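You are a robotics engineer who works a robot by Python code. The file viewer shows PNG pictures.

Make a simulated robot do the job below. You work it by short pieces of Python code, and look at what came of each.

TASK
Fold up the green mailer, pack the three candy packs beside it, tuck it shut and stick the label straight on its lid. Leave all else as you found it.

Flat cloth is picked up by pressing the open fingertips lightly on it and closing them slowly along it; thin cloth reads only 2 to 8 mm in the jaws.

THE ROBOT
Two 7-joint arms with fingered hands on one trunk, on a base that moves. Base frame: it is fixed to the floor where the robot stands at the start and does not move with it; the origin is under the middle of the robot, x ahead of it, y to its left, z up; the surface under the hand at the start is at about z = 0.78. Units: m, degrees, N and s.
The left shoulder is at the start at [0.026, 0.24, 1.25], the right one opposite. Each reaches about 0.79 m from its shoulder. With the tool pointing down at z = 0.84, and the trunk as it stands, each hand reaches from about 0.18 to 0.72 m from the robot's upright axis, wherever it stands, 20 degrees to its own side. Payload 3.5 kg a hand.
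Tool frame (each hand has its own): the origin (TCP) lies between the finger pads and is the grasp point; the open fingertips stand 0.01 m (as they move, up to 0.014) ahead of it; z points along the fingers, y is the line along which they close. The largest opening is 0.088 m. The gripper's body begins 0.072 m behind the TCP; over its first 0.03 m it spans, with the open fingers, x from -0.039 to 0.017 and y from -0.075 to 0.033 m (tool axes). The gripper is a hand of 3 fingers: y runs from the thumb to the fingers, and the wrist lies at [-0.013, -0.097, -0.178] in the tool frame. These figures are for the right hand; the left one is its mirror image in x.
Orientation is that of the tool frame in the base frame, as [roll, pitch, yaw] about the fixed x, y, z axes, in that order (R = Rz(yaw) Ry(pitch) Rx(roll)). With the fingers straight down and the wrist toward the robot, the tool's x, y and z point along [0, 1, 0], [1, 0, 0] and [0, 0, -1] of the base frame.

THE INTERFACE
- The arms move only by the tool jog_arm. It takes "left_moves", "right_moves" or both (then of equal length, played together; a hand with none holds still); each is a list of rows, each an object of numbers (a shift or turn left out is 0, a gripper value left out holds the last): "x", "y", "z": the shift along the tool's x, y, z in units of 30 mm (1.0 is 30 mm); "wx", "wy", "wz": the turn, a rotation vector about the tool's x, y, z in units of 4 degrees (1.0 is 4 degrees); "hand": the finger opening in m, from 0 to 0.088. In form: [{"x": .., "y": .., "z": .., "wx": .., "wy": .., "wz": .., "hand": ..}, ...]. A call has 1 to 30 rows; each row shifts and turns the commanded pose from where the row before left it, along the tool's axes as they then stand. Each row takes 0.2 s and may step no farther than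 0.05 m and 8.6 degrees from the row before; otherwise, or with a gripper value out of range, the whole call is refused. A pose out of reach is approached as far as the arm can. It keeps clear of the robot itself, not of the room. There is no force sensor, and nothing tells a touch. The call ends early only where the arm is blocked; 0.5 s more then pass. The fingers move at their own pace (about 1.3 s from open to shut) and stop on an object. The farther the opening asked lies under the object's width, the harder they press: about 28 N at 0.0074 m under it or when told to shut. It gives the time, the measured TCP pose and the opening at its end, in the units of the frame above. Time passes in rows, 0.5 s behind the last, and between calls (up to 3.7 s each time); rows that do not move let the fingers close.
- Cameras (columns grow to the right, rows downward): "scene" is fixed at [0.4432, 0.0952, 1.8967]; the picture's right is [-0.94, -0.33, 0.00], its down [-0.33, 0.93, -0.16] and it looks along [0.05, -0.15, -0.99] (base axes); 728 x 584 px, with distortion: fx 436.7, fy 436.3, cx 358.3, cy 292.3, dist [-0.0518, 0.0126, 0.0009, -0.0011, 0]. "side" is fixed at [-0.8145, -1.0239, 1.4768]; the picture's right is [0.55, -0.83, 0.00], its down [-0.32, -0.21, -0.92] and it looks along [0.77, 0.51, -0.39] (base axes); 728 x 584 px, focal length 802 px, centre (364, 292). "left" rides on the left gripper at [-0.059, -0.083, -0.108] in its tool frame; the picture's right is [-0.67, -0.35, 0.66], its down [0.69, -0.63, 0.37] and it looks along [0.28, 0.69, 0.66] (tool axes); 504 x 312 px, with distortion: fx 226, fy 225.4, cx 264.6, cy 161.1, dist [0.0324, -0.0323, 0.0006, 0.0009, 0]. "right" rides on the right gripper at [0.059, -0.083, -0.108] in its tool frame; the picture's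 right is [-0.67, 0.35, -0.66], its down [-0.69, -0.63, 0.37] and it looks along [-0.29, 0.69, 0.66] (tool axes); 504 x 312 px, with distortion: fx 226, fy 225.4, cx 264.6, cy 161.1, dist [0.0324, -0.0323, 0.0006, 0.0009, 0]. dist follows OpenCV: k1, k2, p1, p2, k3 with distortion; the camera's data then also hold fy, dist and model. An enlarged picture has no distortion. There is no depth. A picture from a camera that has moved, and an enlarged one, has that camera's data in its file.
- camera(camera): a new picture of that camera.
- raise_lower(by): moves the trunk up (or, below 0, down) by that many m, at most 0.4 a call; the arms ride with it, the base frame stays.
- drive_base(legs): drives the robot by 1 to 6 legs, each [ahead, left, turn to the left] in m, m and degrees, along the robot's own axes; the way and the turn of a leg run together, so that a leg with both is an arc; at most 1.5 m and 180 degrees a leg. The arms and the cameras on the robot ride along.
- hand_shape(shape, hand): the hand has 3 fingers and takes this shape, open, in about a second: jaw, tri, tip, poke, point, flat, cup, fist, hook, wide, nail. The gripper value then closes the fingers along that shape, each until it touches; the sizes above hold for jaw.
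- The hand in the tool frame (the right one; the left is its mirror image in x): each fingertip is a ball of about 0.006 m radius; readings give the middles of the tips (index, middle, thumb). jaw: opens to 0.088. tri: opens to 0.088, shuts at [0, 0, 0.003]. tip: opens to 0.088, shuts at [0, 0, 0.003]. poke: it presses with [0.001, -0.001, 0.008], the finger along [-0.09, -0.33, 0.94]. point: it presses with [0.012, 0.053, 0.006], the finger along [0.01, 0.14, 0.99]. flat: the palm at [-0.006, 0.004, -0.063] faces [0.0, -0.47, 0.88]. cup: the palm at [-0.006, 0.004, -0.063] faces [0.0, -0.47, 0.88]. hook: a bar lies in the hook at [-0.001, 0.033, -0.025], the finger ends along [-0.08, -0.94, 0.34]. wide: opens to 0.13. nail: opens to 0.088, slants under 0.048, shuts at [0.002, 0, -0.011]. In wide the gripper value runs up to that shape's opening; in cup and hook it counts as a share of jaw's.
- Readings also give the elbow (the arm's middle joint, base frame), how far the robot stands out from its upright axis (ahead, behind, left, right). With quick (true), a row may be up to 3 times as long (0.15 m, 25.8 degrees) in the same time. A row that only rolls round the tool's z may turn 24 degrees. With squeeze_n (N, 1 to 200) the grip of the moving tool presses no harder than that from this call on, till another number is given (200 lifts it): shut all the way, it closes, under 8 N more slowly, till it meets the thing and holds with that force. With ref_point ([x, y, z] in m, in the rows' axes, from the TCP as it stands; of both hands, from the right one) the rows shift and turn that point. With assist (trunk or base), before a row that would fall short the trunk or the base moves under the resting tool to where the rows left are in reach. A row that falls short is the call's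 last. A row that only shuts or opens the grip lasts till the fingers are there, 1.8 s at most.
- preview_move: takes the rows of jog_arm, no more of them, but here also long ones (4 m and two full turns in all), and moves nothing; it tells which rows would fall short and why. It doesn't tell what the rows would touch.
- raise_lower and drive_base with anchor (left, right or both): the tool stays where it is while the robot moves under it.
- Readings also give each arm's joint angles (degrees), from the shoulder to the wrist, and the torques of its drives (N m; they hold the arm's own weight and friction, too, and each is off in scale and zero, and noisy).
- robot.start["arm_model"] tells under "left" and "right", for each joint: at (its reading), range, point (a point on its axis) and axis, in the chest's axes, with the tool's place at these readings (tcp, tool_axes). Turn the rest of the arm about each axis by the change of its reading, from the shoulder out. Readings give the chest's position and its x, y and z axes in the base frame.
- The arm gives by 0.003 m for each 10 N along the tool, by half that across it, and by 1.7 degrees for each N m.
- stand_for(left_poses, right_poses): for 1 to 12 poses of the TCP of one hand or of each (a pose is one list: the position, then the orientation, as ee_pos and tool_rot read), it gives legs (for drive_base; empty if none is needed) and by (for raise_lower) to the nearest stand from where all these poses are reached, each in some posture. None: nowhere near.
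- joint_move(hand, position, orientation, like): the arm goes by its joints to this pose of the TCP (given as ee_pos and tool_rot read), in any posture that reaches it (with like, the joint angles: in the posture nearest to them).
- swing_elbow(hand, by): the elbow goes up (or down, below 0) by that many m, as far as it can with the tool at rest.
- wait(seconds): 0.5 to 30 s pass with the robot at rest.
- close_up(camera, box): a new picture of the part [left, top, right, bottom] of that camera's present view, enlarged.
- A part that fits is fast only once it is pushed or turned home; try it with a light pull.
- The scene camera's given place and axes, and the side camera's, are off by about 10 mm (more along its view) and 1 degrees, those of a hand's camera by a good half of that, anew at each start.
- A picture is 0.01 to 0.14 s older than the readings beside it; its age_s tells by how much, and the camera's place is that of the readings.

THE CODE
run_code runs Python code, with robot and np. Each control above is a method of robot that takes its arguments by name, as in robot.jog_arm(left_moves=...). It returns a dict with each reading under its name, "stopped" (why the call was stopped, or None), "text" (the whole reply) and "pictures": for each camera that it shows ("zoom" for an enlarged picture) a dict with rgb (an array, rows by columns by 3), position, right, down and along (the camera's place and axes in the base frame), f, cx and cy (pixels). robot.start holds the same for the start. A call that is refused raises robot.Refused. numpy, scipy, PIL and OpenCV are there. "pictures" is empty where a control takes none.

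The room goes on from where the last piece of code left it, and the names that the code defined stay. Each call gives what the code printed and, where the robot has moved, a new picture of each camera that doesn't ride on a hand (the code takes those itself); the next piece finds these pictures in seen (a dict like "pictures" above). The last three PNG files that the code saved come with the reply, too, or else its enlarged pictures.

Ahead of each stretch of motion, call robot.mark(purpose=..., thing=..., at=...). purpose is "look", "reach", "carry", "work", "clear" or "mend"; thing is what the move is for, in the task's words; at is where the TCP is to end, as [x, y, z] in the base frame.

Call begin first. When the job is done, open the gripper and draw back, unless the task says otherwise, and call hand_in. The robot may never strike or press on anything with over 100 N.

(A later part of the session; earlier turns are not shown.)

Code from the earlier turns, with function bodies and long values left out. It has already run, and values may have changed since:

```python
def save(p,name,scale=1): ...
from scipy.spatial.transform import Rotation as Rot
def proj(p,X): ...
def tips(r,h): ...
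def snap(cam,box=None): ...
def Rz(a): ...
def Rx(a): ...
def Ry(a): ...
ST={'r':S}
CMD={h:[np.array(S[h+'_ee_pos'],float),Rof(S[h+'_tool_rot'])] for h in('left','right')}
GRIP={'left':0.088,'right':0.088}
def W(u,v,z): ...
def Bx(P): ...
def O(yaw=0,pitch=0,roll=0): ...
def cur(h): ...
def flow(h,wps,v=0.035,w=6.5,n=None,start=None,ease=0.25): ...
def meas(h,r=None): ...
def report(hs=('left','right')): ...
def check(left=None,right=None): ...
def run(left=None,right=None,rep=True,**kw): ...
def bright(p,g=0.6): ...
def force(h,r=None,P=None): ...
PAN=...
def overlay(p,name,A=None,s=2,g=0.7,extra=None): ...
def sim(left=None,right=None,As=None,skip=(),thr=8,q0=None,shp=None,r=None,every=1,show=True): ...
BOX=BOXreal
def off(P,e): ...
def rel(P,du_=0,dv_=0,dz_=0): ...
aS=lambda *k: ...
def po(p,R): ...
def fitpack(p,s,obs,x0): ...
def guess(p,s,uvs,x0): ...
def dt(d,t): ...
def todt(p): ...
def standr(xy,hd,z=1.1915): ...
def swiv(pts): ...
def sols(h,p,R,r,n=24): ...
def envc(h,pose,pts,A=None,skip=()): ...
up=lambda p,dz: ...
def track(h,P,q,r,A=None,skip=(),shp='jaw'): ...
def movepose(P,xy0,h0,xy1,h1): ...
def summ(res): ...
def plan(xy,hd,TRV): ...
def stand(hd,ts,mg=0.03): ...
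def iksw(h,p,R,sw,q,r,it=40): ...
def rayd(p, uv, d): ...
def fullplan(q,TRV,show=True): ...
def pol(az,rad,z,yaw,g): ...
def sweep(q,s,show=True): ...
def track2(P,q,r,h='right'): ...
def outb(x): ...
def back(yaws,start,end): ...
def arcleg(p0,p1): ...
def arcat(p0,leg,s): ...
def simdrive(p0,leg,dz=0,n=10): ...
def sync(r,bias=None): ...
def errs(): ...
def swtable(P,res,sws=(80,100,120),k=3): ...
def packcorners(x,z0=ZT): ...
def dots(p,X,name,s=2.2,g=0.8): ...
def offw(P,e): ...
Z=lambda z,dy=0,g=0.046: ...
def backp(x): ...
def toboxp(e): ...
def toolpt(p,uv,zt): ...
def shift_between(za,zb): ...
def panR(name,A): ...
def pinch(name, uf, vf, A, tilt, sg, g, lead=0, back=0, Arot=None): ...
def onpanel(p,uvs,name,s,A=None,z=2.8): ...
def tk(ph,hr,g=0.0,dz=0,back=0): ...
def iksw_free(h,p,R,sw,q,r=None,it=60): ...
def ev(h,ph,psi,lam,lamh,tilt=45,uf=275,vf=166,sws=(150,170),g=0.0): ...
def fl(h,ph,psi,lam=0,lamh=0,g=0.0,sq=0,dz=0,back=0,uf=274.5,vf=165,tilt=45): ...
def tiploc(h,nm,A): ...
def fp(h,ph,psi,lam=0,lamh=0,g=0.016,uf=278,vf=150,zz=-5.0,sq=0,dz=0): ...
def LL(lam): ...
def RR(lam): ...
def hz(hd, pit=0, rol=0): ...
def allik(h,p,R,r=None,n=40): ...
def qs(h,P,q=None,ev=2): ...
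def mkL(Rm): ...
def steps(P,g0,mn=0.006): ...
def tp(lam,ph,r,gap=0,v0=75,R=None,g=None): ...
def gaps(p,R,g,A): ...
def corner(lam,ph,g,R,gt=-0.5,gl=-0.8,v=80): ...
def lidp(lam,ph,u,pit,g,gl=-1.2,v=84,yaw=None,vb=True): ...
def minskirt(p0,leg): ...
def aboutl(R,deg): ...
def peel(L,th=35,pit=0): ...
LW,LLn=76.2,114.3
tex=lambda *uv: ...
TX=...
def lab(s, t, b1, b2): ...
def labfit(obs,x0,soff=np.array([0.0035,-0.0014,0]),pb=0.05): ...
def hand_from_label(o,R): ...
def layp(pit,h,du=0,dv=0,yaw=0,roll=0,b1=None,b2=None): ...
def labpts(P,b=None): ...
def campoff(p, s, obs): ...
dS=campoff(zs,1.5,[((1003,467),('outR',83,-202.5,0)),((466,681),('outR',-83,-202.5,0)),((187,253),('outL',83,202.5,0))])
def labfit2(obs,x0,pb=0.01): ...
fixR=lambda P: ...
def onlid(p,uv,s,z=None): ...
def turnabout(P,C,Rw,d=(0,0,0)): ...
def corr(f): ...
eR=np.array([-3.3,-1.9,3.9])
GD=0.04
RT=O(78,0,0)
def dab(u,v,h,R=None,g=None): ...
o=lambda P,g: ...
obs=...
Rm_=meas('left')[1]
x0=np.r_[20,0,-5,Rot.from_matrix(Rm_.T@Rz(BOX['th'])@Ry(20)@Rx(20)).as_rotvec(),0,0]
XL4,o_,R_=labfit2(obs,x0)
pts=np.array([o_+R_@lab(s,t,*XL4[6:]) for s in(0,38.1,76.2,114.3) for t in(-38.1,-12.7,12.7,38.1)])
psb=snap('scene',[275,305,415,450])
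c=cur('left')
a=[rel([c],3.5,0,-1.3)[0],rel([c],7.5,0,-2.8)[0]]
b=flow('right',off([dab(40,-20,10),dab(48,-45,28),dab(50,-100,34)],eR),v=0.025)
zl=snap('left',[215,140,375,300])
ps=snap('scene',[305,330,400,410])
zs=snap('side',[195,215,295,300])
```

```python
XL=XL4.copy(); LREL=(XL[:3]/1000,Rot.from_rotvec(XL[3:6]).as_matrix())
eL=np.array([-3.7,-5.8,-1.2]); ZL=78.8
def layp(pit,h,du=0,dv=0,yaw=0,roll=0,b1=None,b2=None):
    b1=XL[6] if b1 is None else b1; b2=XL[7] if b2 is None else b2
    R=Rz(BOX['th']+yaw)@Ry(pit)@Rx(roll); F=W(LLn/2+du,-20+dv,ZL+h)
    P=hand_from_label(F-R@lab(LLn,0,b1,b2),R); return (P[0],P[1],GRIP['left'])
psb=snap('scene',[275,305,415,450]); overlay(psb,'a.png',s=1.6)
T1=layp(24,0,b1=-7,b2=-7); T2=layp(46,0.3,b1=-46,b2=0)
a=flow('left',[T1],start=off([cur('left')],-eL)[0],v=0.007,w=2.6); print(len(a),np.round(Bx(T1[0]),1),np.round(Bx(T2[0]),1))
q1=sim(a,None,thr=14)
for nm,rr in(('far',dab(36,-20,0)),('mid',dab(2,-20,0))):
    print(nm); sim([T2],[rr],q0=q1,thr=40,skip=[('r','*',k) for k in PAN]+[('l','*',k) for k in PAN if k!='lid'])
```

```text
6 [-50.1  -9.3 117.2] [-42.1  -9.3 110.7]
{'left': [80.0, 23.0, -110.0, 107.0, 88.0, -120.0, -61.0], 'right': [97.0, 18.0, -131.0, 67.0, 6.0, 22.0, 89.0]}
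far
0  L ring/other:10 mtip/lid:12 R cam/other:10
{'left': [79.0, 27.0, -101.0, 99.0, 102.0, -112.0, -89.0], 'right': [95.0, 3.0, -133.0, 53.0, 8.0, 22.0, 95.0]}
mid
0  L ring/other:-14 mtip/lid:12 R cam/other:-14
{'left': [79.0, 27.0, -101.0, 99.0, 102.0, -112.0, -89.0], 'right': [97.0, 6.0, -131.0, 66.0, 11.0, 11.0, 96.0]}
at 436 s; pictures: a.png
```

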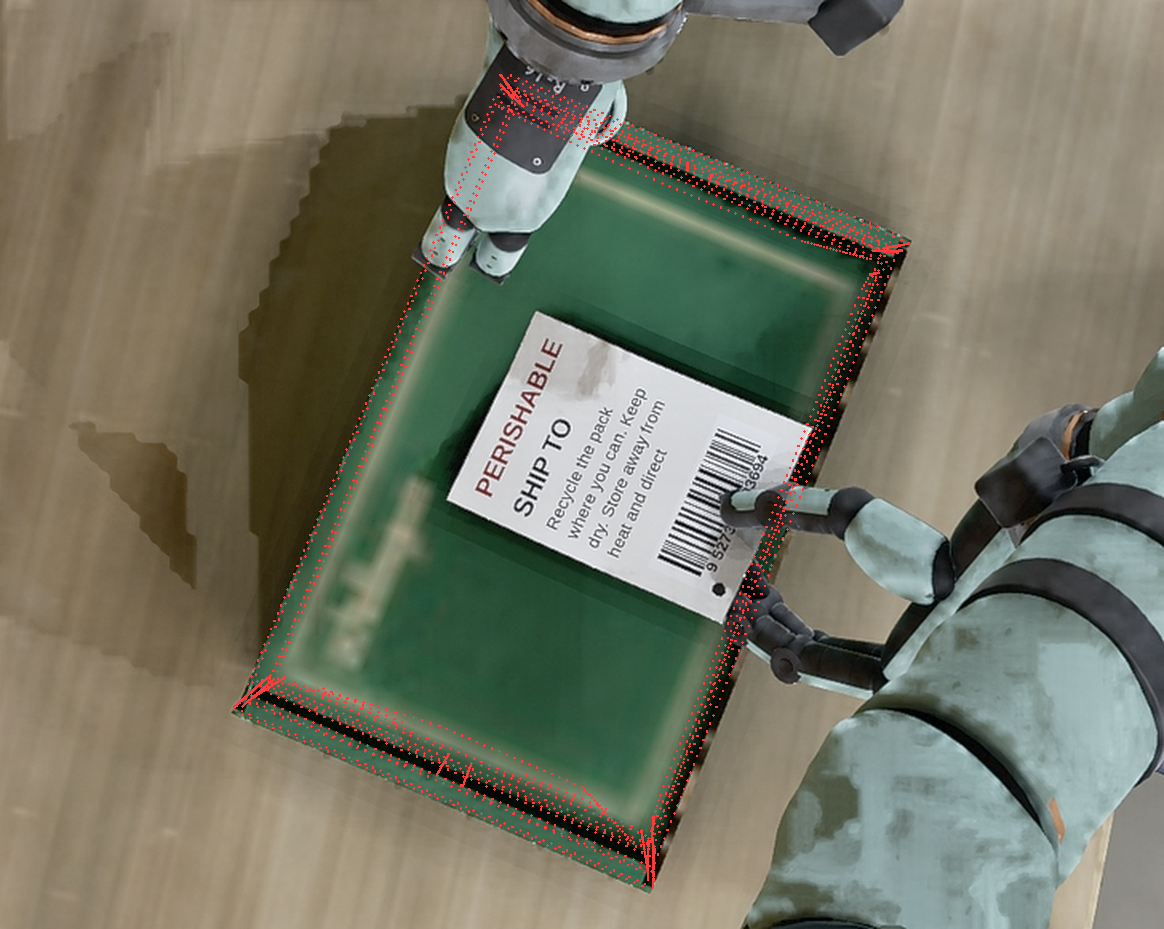

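```python
for pit in(34,38,42):
    T2=layp(pit,0.3,b1=-pit,b2=0)
    for nm,rr in(('far',dab(36,-20,0,O(88,0,0))),('mid',dab(2,-20,0,O(100,0,0)))):
        print(pit,nm,end=' '); sim([T2],[rr],q0=q1,thr=40,skip=[('r','*',k) for k in PAN]+[('l','*',k) for k in PAN if k!='lid'])
dR=meas('left')[1]@CMD['left'][1].T
robot.mark(purpose='mend',thing='label back to its mark on the lid',at=[float(x) for x in T1[0]])
run(fixR(off(a,eL)))
TG=np.array([W(u,v,ZL) for u in(57.15,-57.15) for v in(18.1,-58.1)])
zl=snap('left',[215,140,375,300]); save(bright(zl,0.7),'a.png',2)
ps=snap('scene',[300,325,390,400]); overlay(ps,'b.png',s=1.5,extra=TG)
zs=snap('side',[205,215,305,300]); save(zs,'c.png',1.5)
```

```text
34 far 0  L mtip/lid:5
{'left': [78.0, 25.0, -106.0, 103.0, 92.0, -115.0, -74.0], 'right': [92.0, 2.0, -132.0, 45.0, 1.0, 34.0, 86.0]}
34 mid 0  L mtip/lid:5 itip/other:28 R index/other:28
{'left': [78.0, 25.0, -106.0, 103.0, 92.0, -115.0, -74.0], 'right': [93.0, 4.0, -129.0, 51.0, -4.0, 38.0, 78.0]}
38 far 0  L mtip/lid:8
{'left': [79.0, 26.0, -104.0, 102.0, 95.0, -113.0, -80.0], 'right': [92.0, 2.0, -132.0, 45.0, 1.0, 34.0, 86.0]}
38 mid 0  L mtip/lid:8 itip/other:27 R index/other:27
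{'left': [79.0, 26.0, -104.0, 102.0, 95.0, -113.0, -80.0], 'right': [93.0, 4.0, -129.0, 51.0, -4.0, 38.0, 78.0]}
42 far 0  L mtip/lid:10 ring/other:35 R cam/other:35
{'left': [79.0, 26.0, -103.0, 101.0, 98.0, -113.0, -85.0], 'right': [92.0, 2.0, -132.0, 45.0, 1.0, 34.0, 86.0]}
42 mid 0  L mtip/lid:10 itip/other:25 R index/other:25
{'left': [79.0, 26.0, -103.0, 101.0, 98.0, -113.0, -85.0], 'right': [93.0, 4.0, -129.0, 51.0, -4.0, 38.0, 78.0]}
left tcp [-48.9 -10.2 115.5] err [-2.5 -6.8 -2.9] [-0.2 -0.1  0. ] open 0.0169 tips [[-49.3, 7.6, 108.4], [-54.7, -5.2, 100.3], [-40.1, -21.6, 121.9]]
   q [79.2, 22.7, -109.6, 106.4, 88.6, -120.7, -60.5] tau [12.68, 2.39, 4.11, 0.9, -0.08, -0.36, -0.03] elbow [0.3304, 0.3089, 1.1938]
t 438.5 chest [-0.0232, 0.0638, 1.256] base [-0.0112, 0.0633, -1.9]
at 439 s; pictures: scene, side, a.png, b.png, c.png
```

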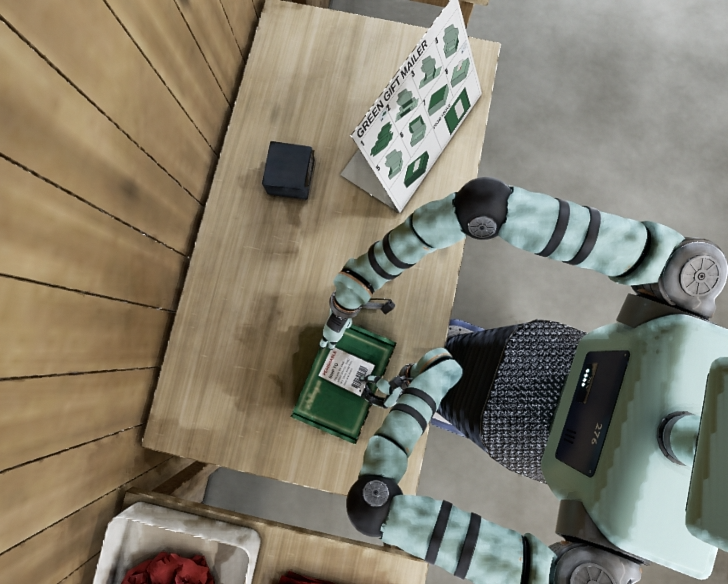

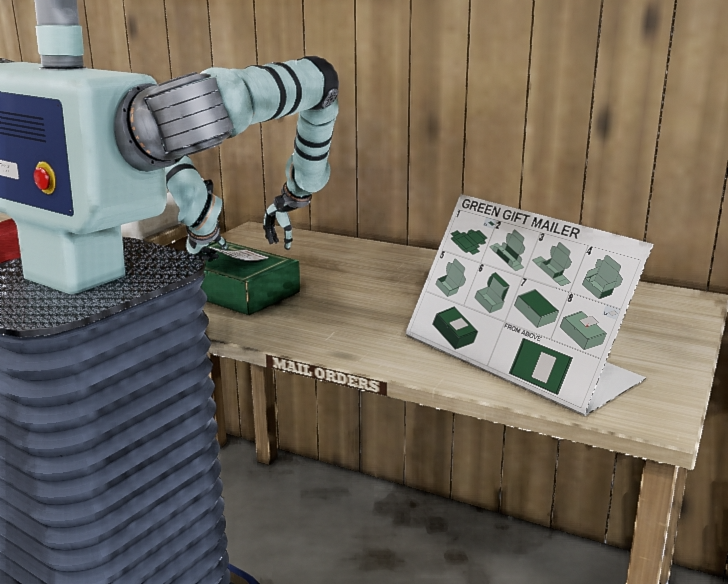

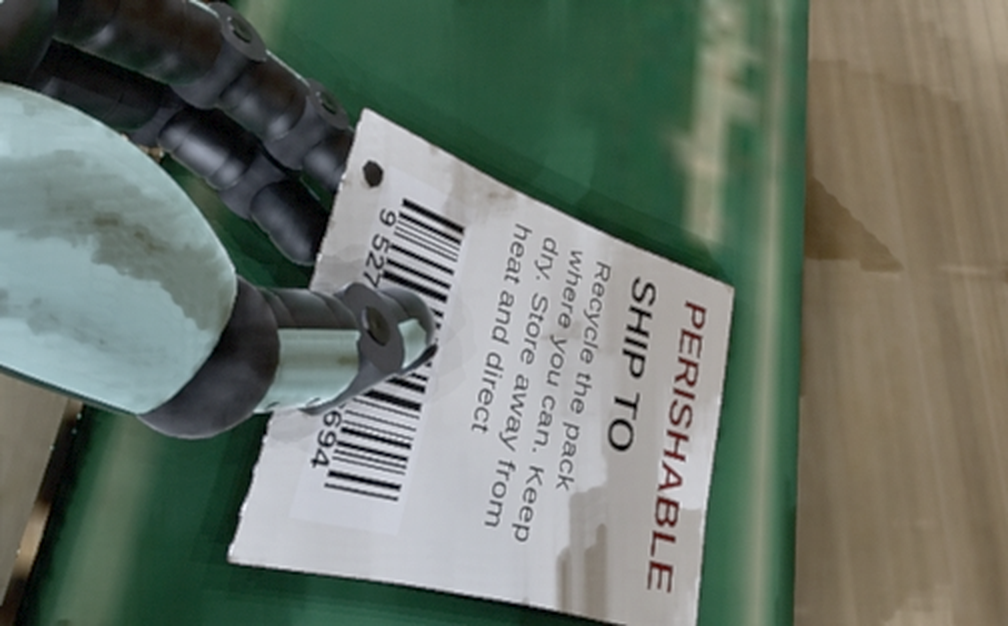

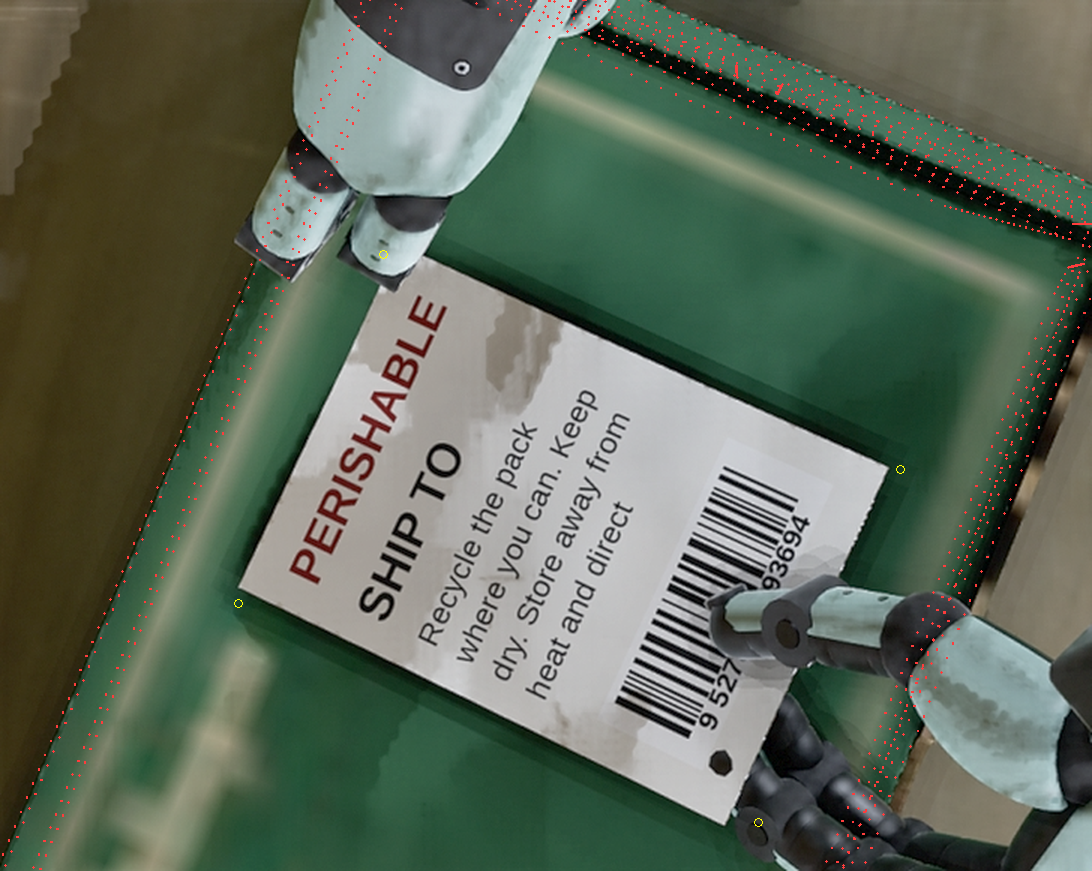

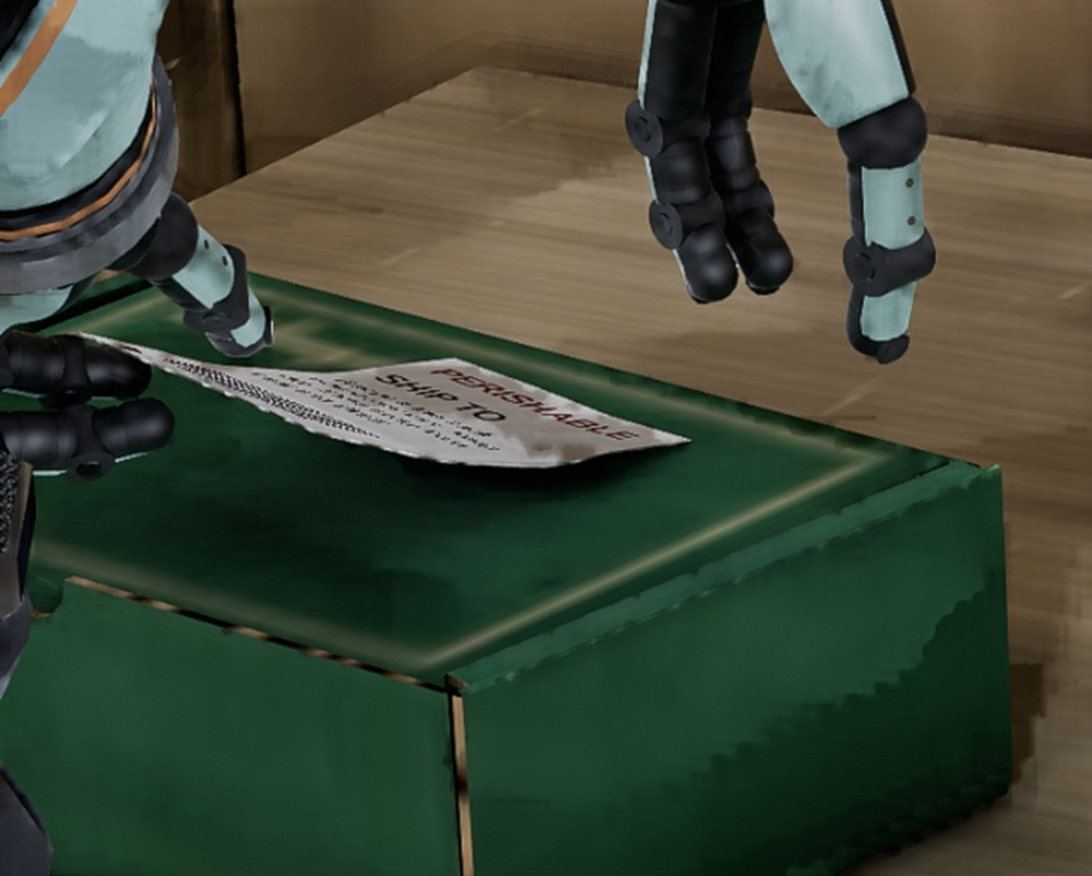

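```python
report()
ps=snap('scene',[300,325,390,400]); overlay(ps,'b.png',s=1.5,extra=TG)
pd=snap('side',[205,215,305,300]); save(bright(pd,0.7),'a.png') if False else overlay(pd,'a.png',s=1.5)
pl=snap('left',[215,140,375,300]); overlay(pl,'c.png',s=2,extra=TG)
print(XL, LLn, TX, dS)
```

```text
left tcp [-48.9 -10.2 115.5] err [-2.5 -6.8 -2.9] [-0.2 -0.1  0. ] open 0.0169 tips [[-49.3, 7.6, 108.4], [-54.7, -5.2, 100.3], [-40.1, -21.6, 121.9]]
   q [79.2, 22.7, -109.6, 106.4, 88.6, -120.7, -60.5] tau [12.68, 2.39, 4.11, 0.9, -0.08, -0.36, -0.03] elbow [0.3304, 0.3089, 1.1938]
right tcp [ 49.3 -98.8 122.4] err [-4.  -0.7  4.7] [-0.1 -0.2  0.1] open 0.0403 tips [[48.5, -72.7, 118.8], [63.6, -74.9, 118.5], [44.2, -125.3, 119.0]]
   q [98.5, 19.5, -130.5, 69.6, 6.3, 19.9, 89.2] tau [15.92, 4.02, 3.56, -2.61, 0.17, -0.14, 0.12] elbow [0.3279, -0.1629, 1.2848]
t 438.5 chest [-0.0232, 0.0638, 1.256] base [-0.0112, 0.0633, -1.9]
[ 10.98252622  -4.84745597   0.85327397   0.62023197  -1.59681169
   0.48750351   2.64755704 -12.51935199] 114.3 {'FL': (114.3, 38.1), 'FR': (114.3, -38.1), 'NR': (0, -38.1), 'NL': (0, 38.1), 'bRF': array([ 32.36405563, -25.17890549]), 'bRN': array([ 14.46919441, -25.45318604]), 'bLF': array([32.29842377, 26.0830555 ]), 'Pl': array([106.19644165,  31.05329895]), 'Er': array([105.89295197, -30.20756531]), 'R': array([75.91189575, 31.75731277]), 'h': array([51.01400375, 32.29769897])} [-1.22473788 -5.20992799]
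at 439 s; pictures: b.png, a.png, c.png
```

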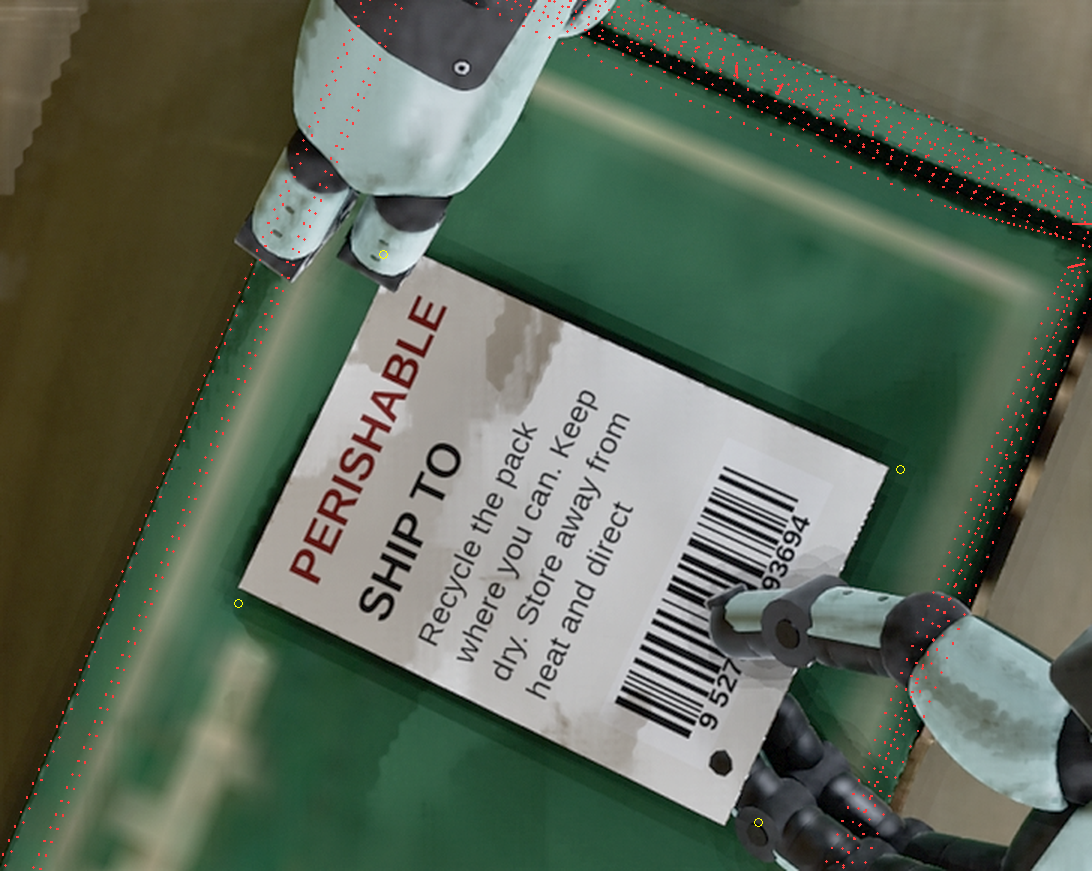

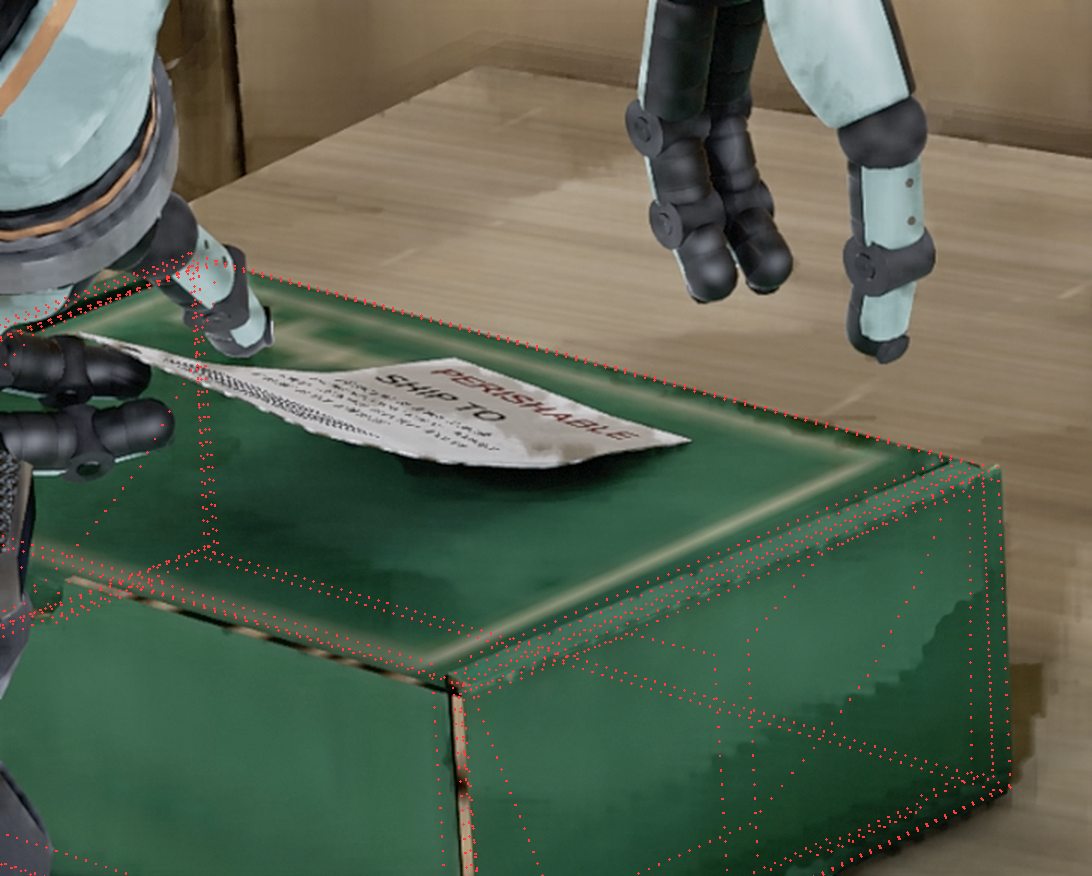

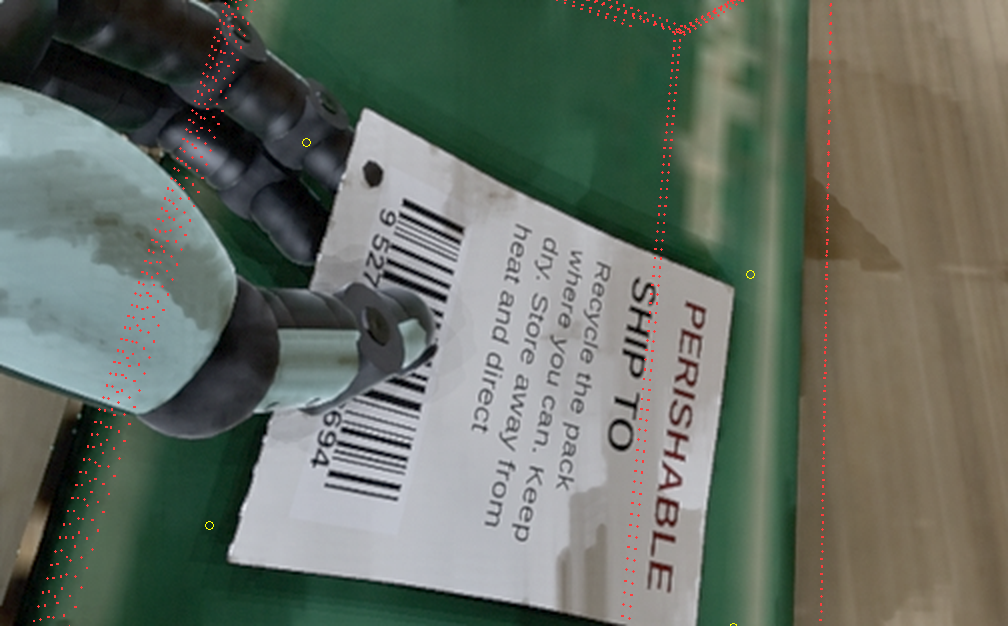

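```python
C0=W(-53,-20,110)-errs()['left']
P0=cur('left')
L=[turnabout(P0,C0,Rz(2.0*k/3),(0,0,0)) for k in(1,2,3)]
print(check(left=L))
robot.mark(purpose='carry',thing='label',at=list(map(float,L[-1][0])))
run(left=L)
ps=snap('scene',[300,325,390,400]); overlay(ps,'b.png',s=1.5,extra=TG)
print((proj(ps,TG)+0.5)*1.5)
```

```text
True
left tcp [-49.5 -10.  115.4] err [-2.8 -6.6 -3. ] [-0.2  0.1 -0.4] open 0.0171 tips [[-50.8, 5.8, 108.0], [-55.5, -5.1, 100.3], [-40.3, -21.1, 121.8]]
   q [79.3, 22.1, -109.5, 105.5, 90.3, -121.0, -59.3] tau [12.5, 2.17, 4.04, 0.95, -0.07, -0.34, -0.03] elbow [0.3326, 0.3048, 1.1954]
t 439.7 chest [-0.0232, 0.0637, 1.256] base [-0.0113, 0.0633, -1.9]
[[238.32706151 603.67128138]
 [383.96552343 254.4672733 ]
 [758.40108643 822.78999899]
 [900.10931337 469.47647792]]
at 440 s; pictures: scene, side, b.png
```

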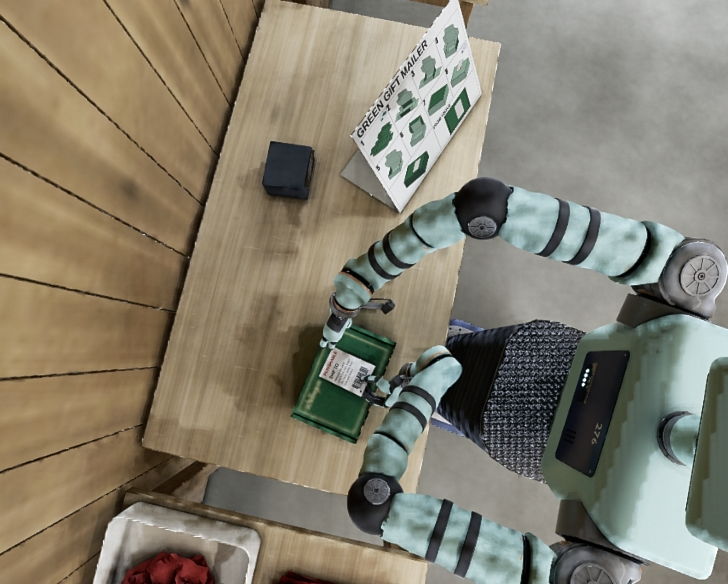

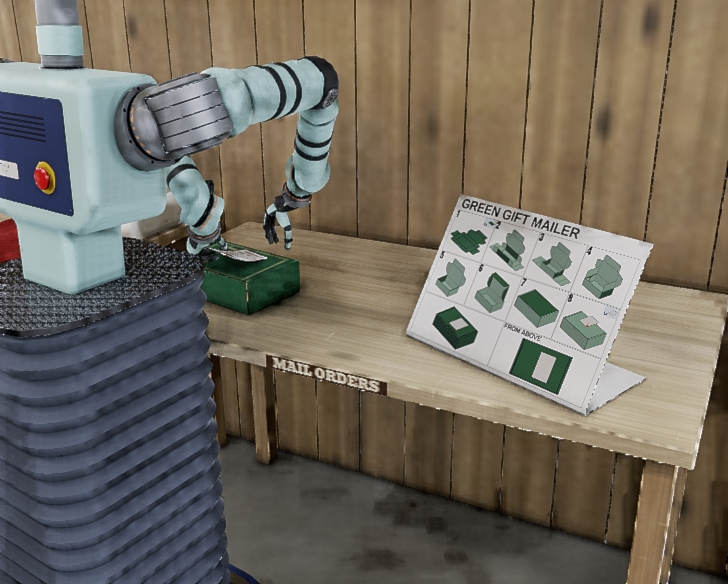

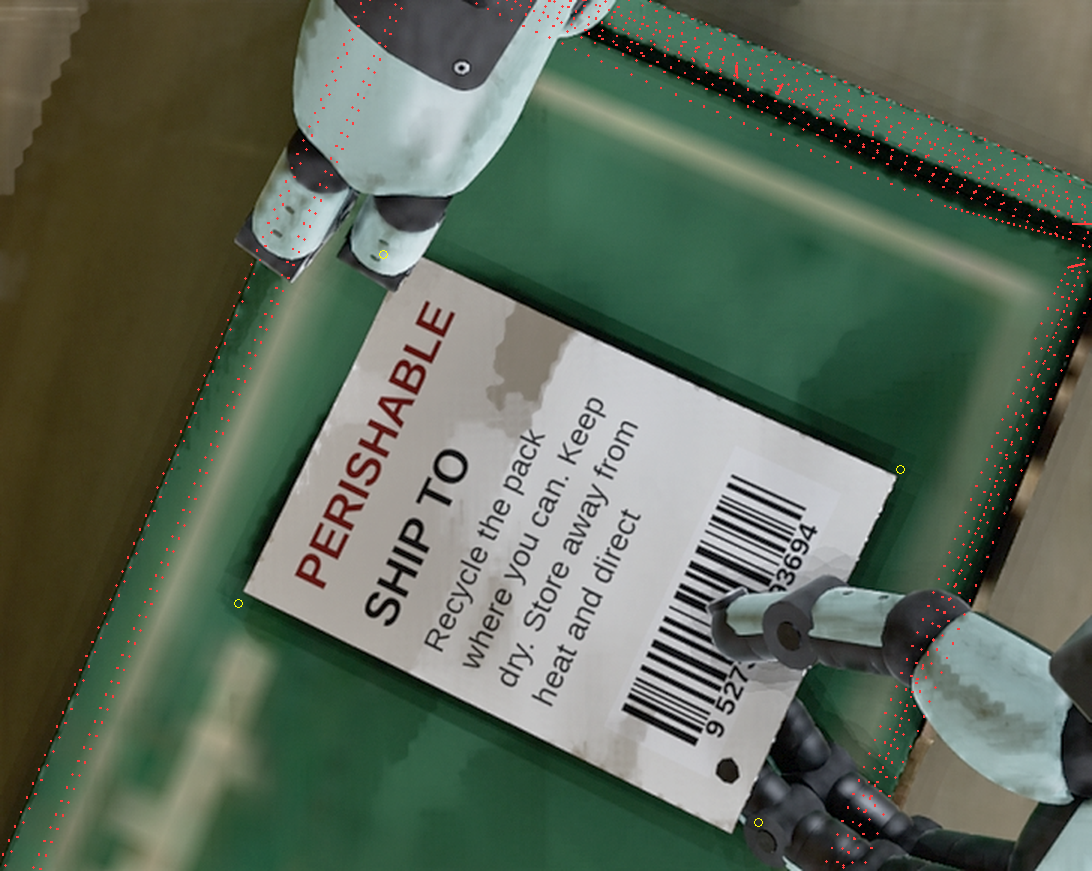

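```python
C0=W(-53,-20,110)-errs()['left']
P0=cur('left')
L=[turnabout(P0,C0,Rz(1.0*k/3),np.array((2.0,-3.5,0))*k/3) for k in(1,2,3)]
print(check(left=L))
robot.mark(purpose='carry',thing='label',at=list(map(float,L[-1][0])))
run(left=L)
ps=snap('scene',[300,325,390,400]); overlay(ps,'b.png',s=1.5,extra=TG)
pd=snap('side',[205,215,305,300]); overlay(pd,'a.png',s=1.5)
```

```text
True
left tcp [-48.9 -13.6 117.5] err [-4.  -6.9 -0.9] [-0.1  0.2 -0.2] open 0.0169 tips [[-50.5, 2.1, 110.2], [-55.0, -8.8, 102.4], [-39.5, -24.6, 123.9]]
   q [79.6, 21.4, -109.1, 104.4, 91.7, -121.1, -59.0] tau [13.12, 2.29, 4.15, 0.84, -0.08, -0.36, -0.04] elbow [0.3346, 0.2998, 1.1925]
t 440.5 chest [-0.0232, 0.0637, 1.256] base [-0.0113, 0.0633, -1.9]
at 441 s; pictures: scene, side, b.png, a.png
```

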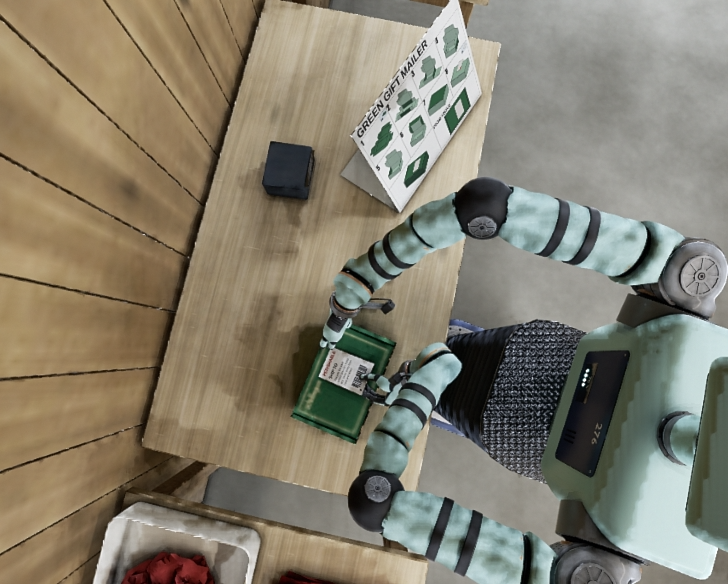

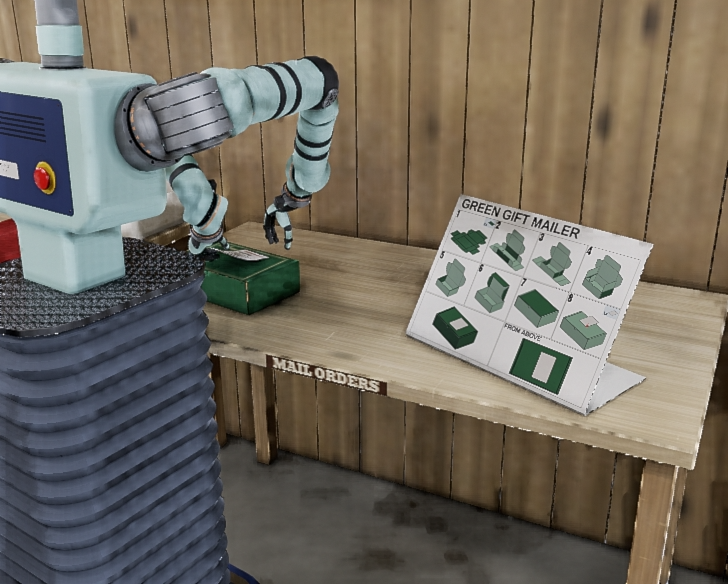

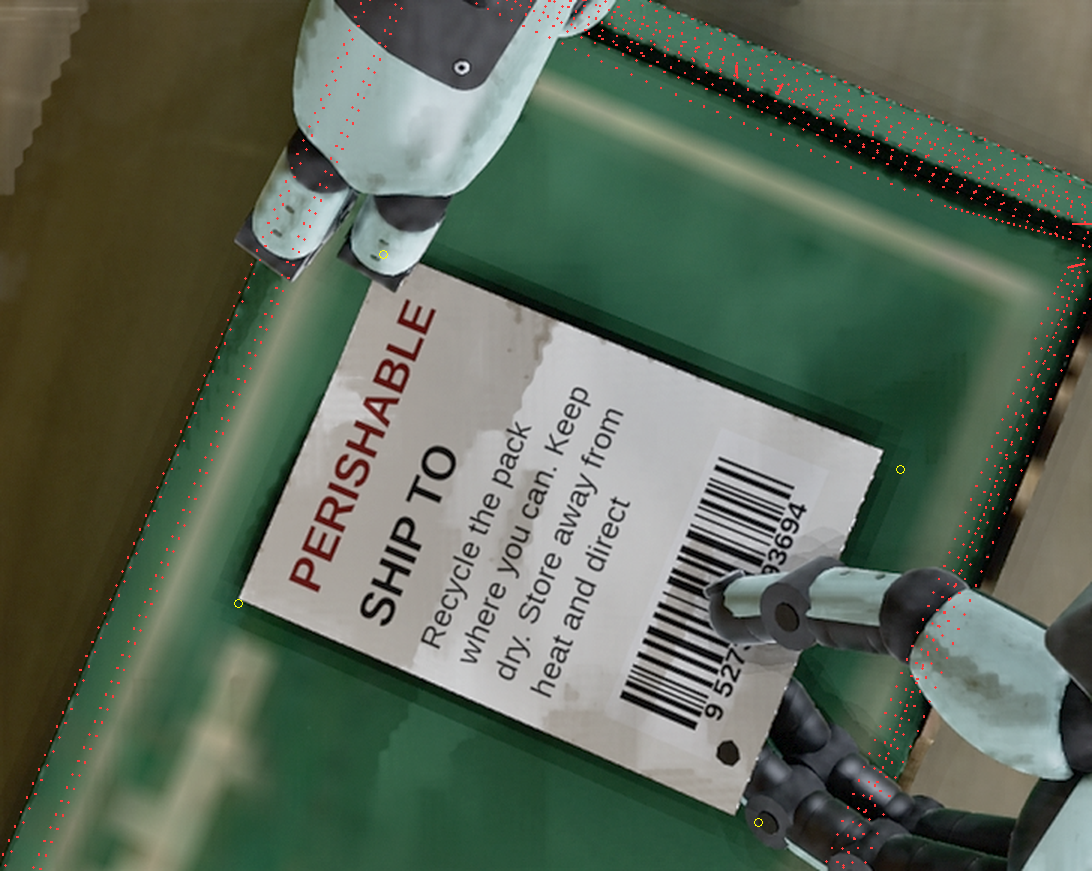

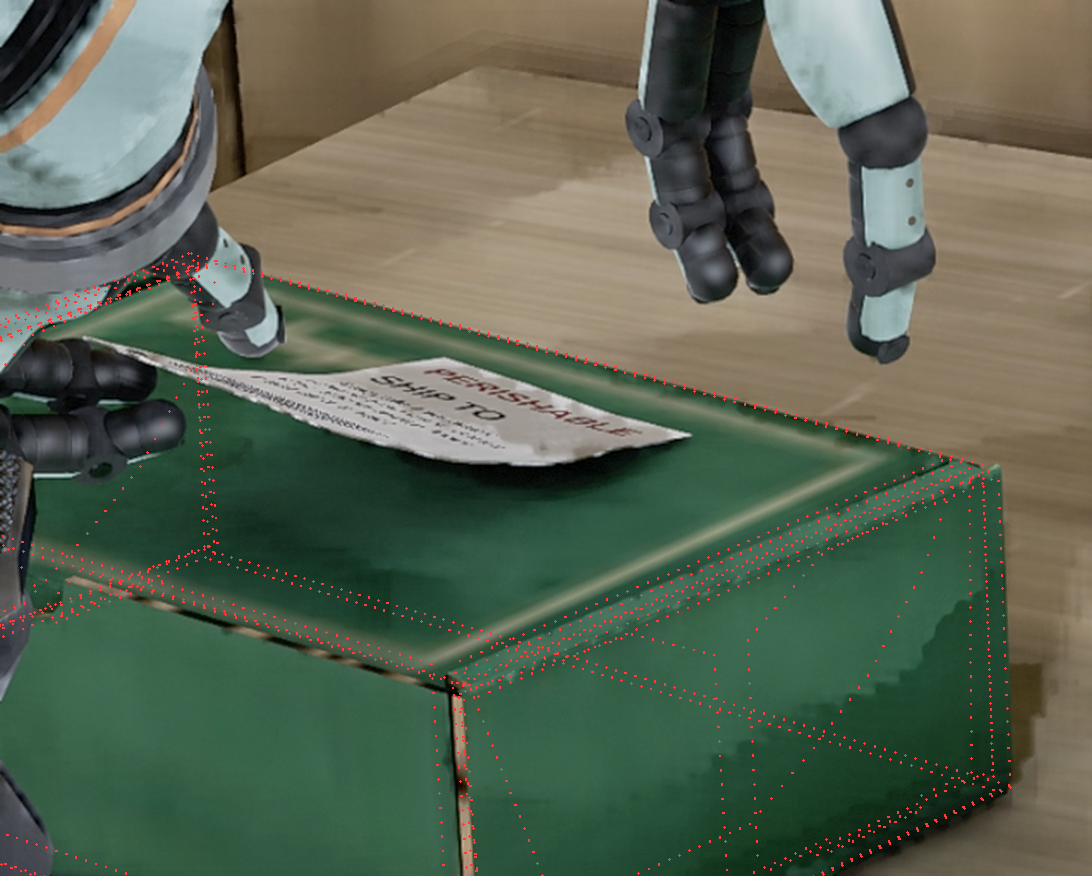

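```python
print(GD, np.round(RT,2), np.round(O(88,0,0),2))
```

```text
0.04 [[-0.96  0.27  0.  ]
 [ 0.27  0.96  0.  ]
 [ 0.    0.   -1.  ]] [[-1.   0.1  0. ]
 [ 0.1  1.   0. ]
 [ 0.   0.  -1. ]]
at 441 s; pictures: none, as the robot has not moved
```

```python
R88=O(88,0,0)
Rr=flow('right',off([dab(40,-35,22,R88),dab(37,-20,9,R88)],eR),v=0.03)
Rr+=off([dab(37,-20,h,R88) for h in(3,0,-3,-6,-7,-7,-7)],eR)
print(len(Rr),check(right=Rr))
eL_=errs()['left']
sim(left=[(cur('left')[0]+eL_,)+cur('left')[1:]],right=[(x[0]+Rz(BOX['th'])@np.array(eR)/1000,x[1],x[2]) for x in Rr],thr=30)
```

```text
11 True
0  L mtip/lid:16 middle/tuck:21 middle/front:22
1  L mtip/lid:16 middle/tuck:21 middle/front:22 R mtip/lid:27
2  L mtip/lid:16 middle/tuck:21 middle/front:22 R mtip/lid:20
3  L mtip/lid:16 middle/tuck:21 middle/front:22 R mtip/lid:8
4  L mtip/lid:16 middle/tuck:21 middle/front:22 R mtip/lid:2 mtip/back:28
5  L mtip/lid:16 middle/tuck:21 middle/front:22 R mtip/lid:-2 mtip/back:28
6  L mtip/lid:16 middle/tuck:21 middle/front:22 R mtip/lid:-4 mtip/back:27
7  L mtip/lid:16 middle/tuck:21 middle/front:22 R mtip/lid:-8 mtip/back:27
8  L mtip/lid:16 middle/tuck:21 middle/front:22 R itip/lid:-8 mtip/back:27
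9  L mtip/lid:16 middle/tuck:21 middle/front:22 R itip/lid:-8 mtip/back:27
10  L mtip/lid:16 middle/tuck:21 middle/front:22 R itip/lid:-8 mtip/back:27
{'left': [79.0, 21.0, -109.0, 104.0, 91.0, -121.0, -59.0], 'right': [90.0, 1.0, -133.0, 43.0, 0.0, 35.0, 86.0]}
at 441 s; pictures: scene, side
```

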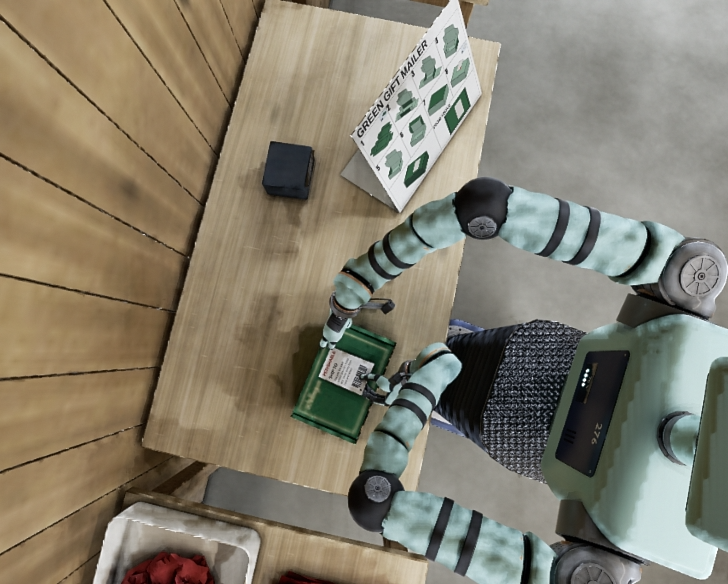

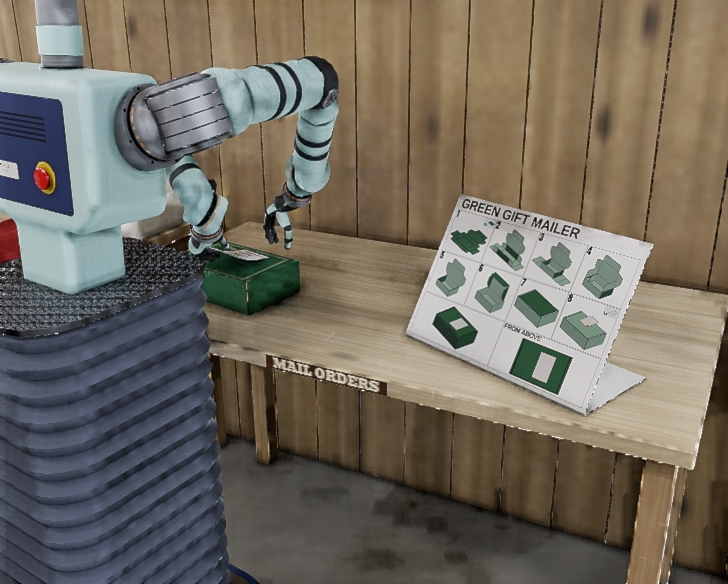

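```python
robot.mark(purpose='work',thing='label',at=list(map(float,Rr[-1][0])))
run(right=Rr); print(force('right'))
ps=snap('scene',[300,325,390,400]); overlay(ps,'b.png',s=1.5,extra=TG)
pd=snap('side',[205,215,305,300]); overlay(pd,'a.png',s=1.5)
pl=snap('left',[215,140,375,300]); overlay(pl,'c.png',s=2,extra=TG)
```

```text
right tcp [ 37.9 -18.1  87.6] err [-2.4  0.  10.9] [ 0.1 -0.3  0.1] open 0.0408 tips [[32.6, 7.5, 84.0], [47.8, 8.0, 83.8], [37.0, -45.6, 85.8]]
   q [89.1, 3.6, -125.0, 44.3, -12.8, 34.7, 92.6] tau [6.72, 2.85, -1.83, -0.5, -0.96, -0.59, 0.06] elbow [0.3123, -0.0984, 1.2123]
t 443.3 chest [-0.0268, 0.063, 1.2539] base [-0.0113, 0.0634, -1.9]
[  1.2  -2.5 -17.2]
at 443 s; pictures: scene, side, b.png, a.png, c.png
```

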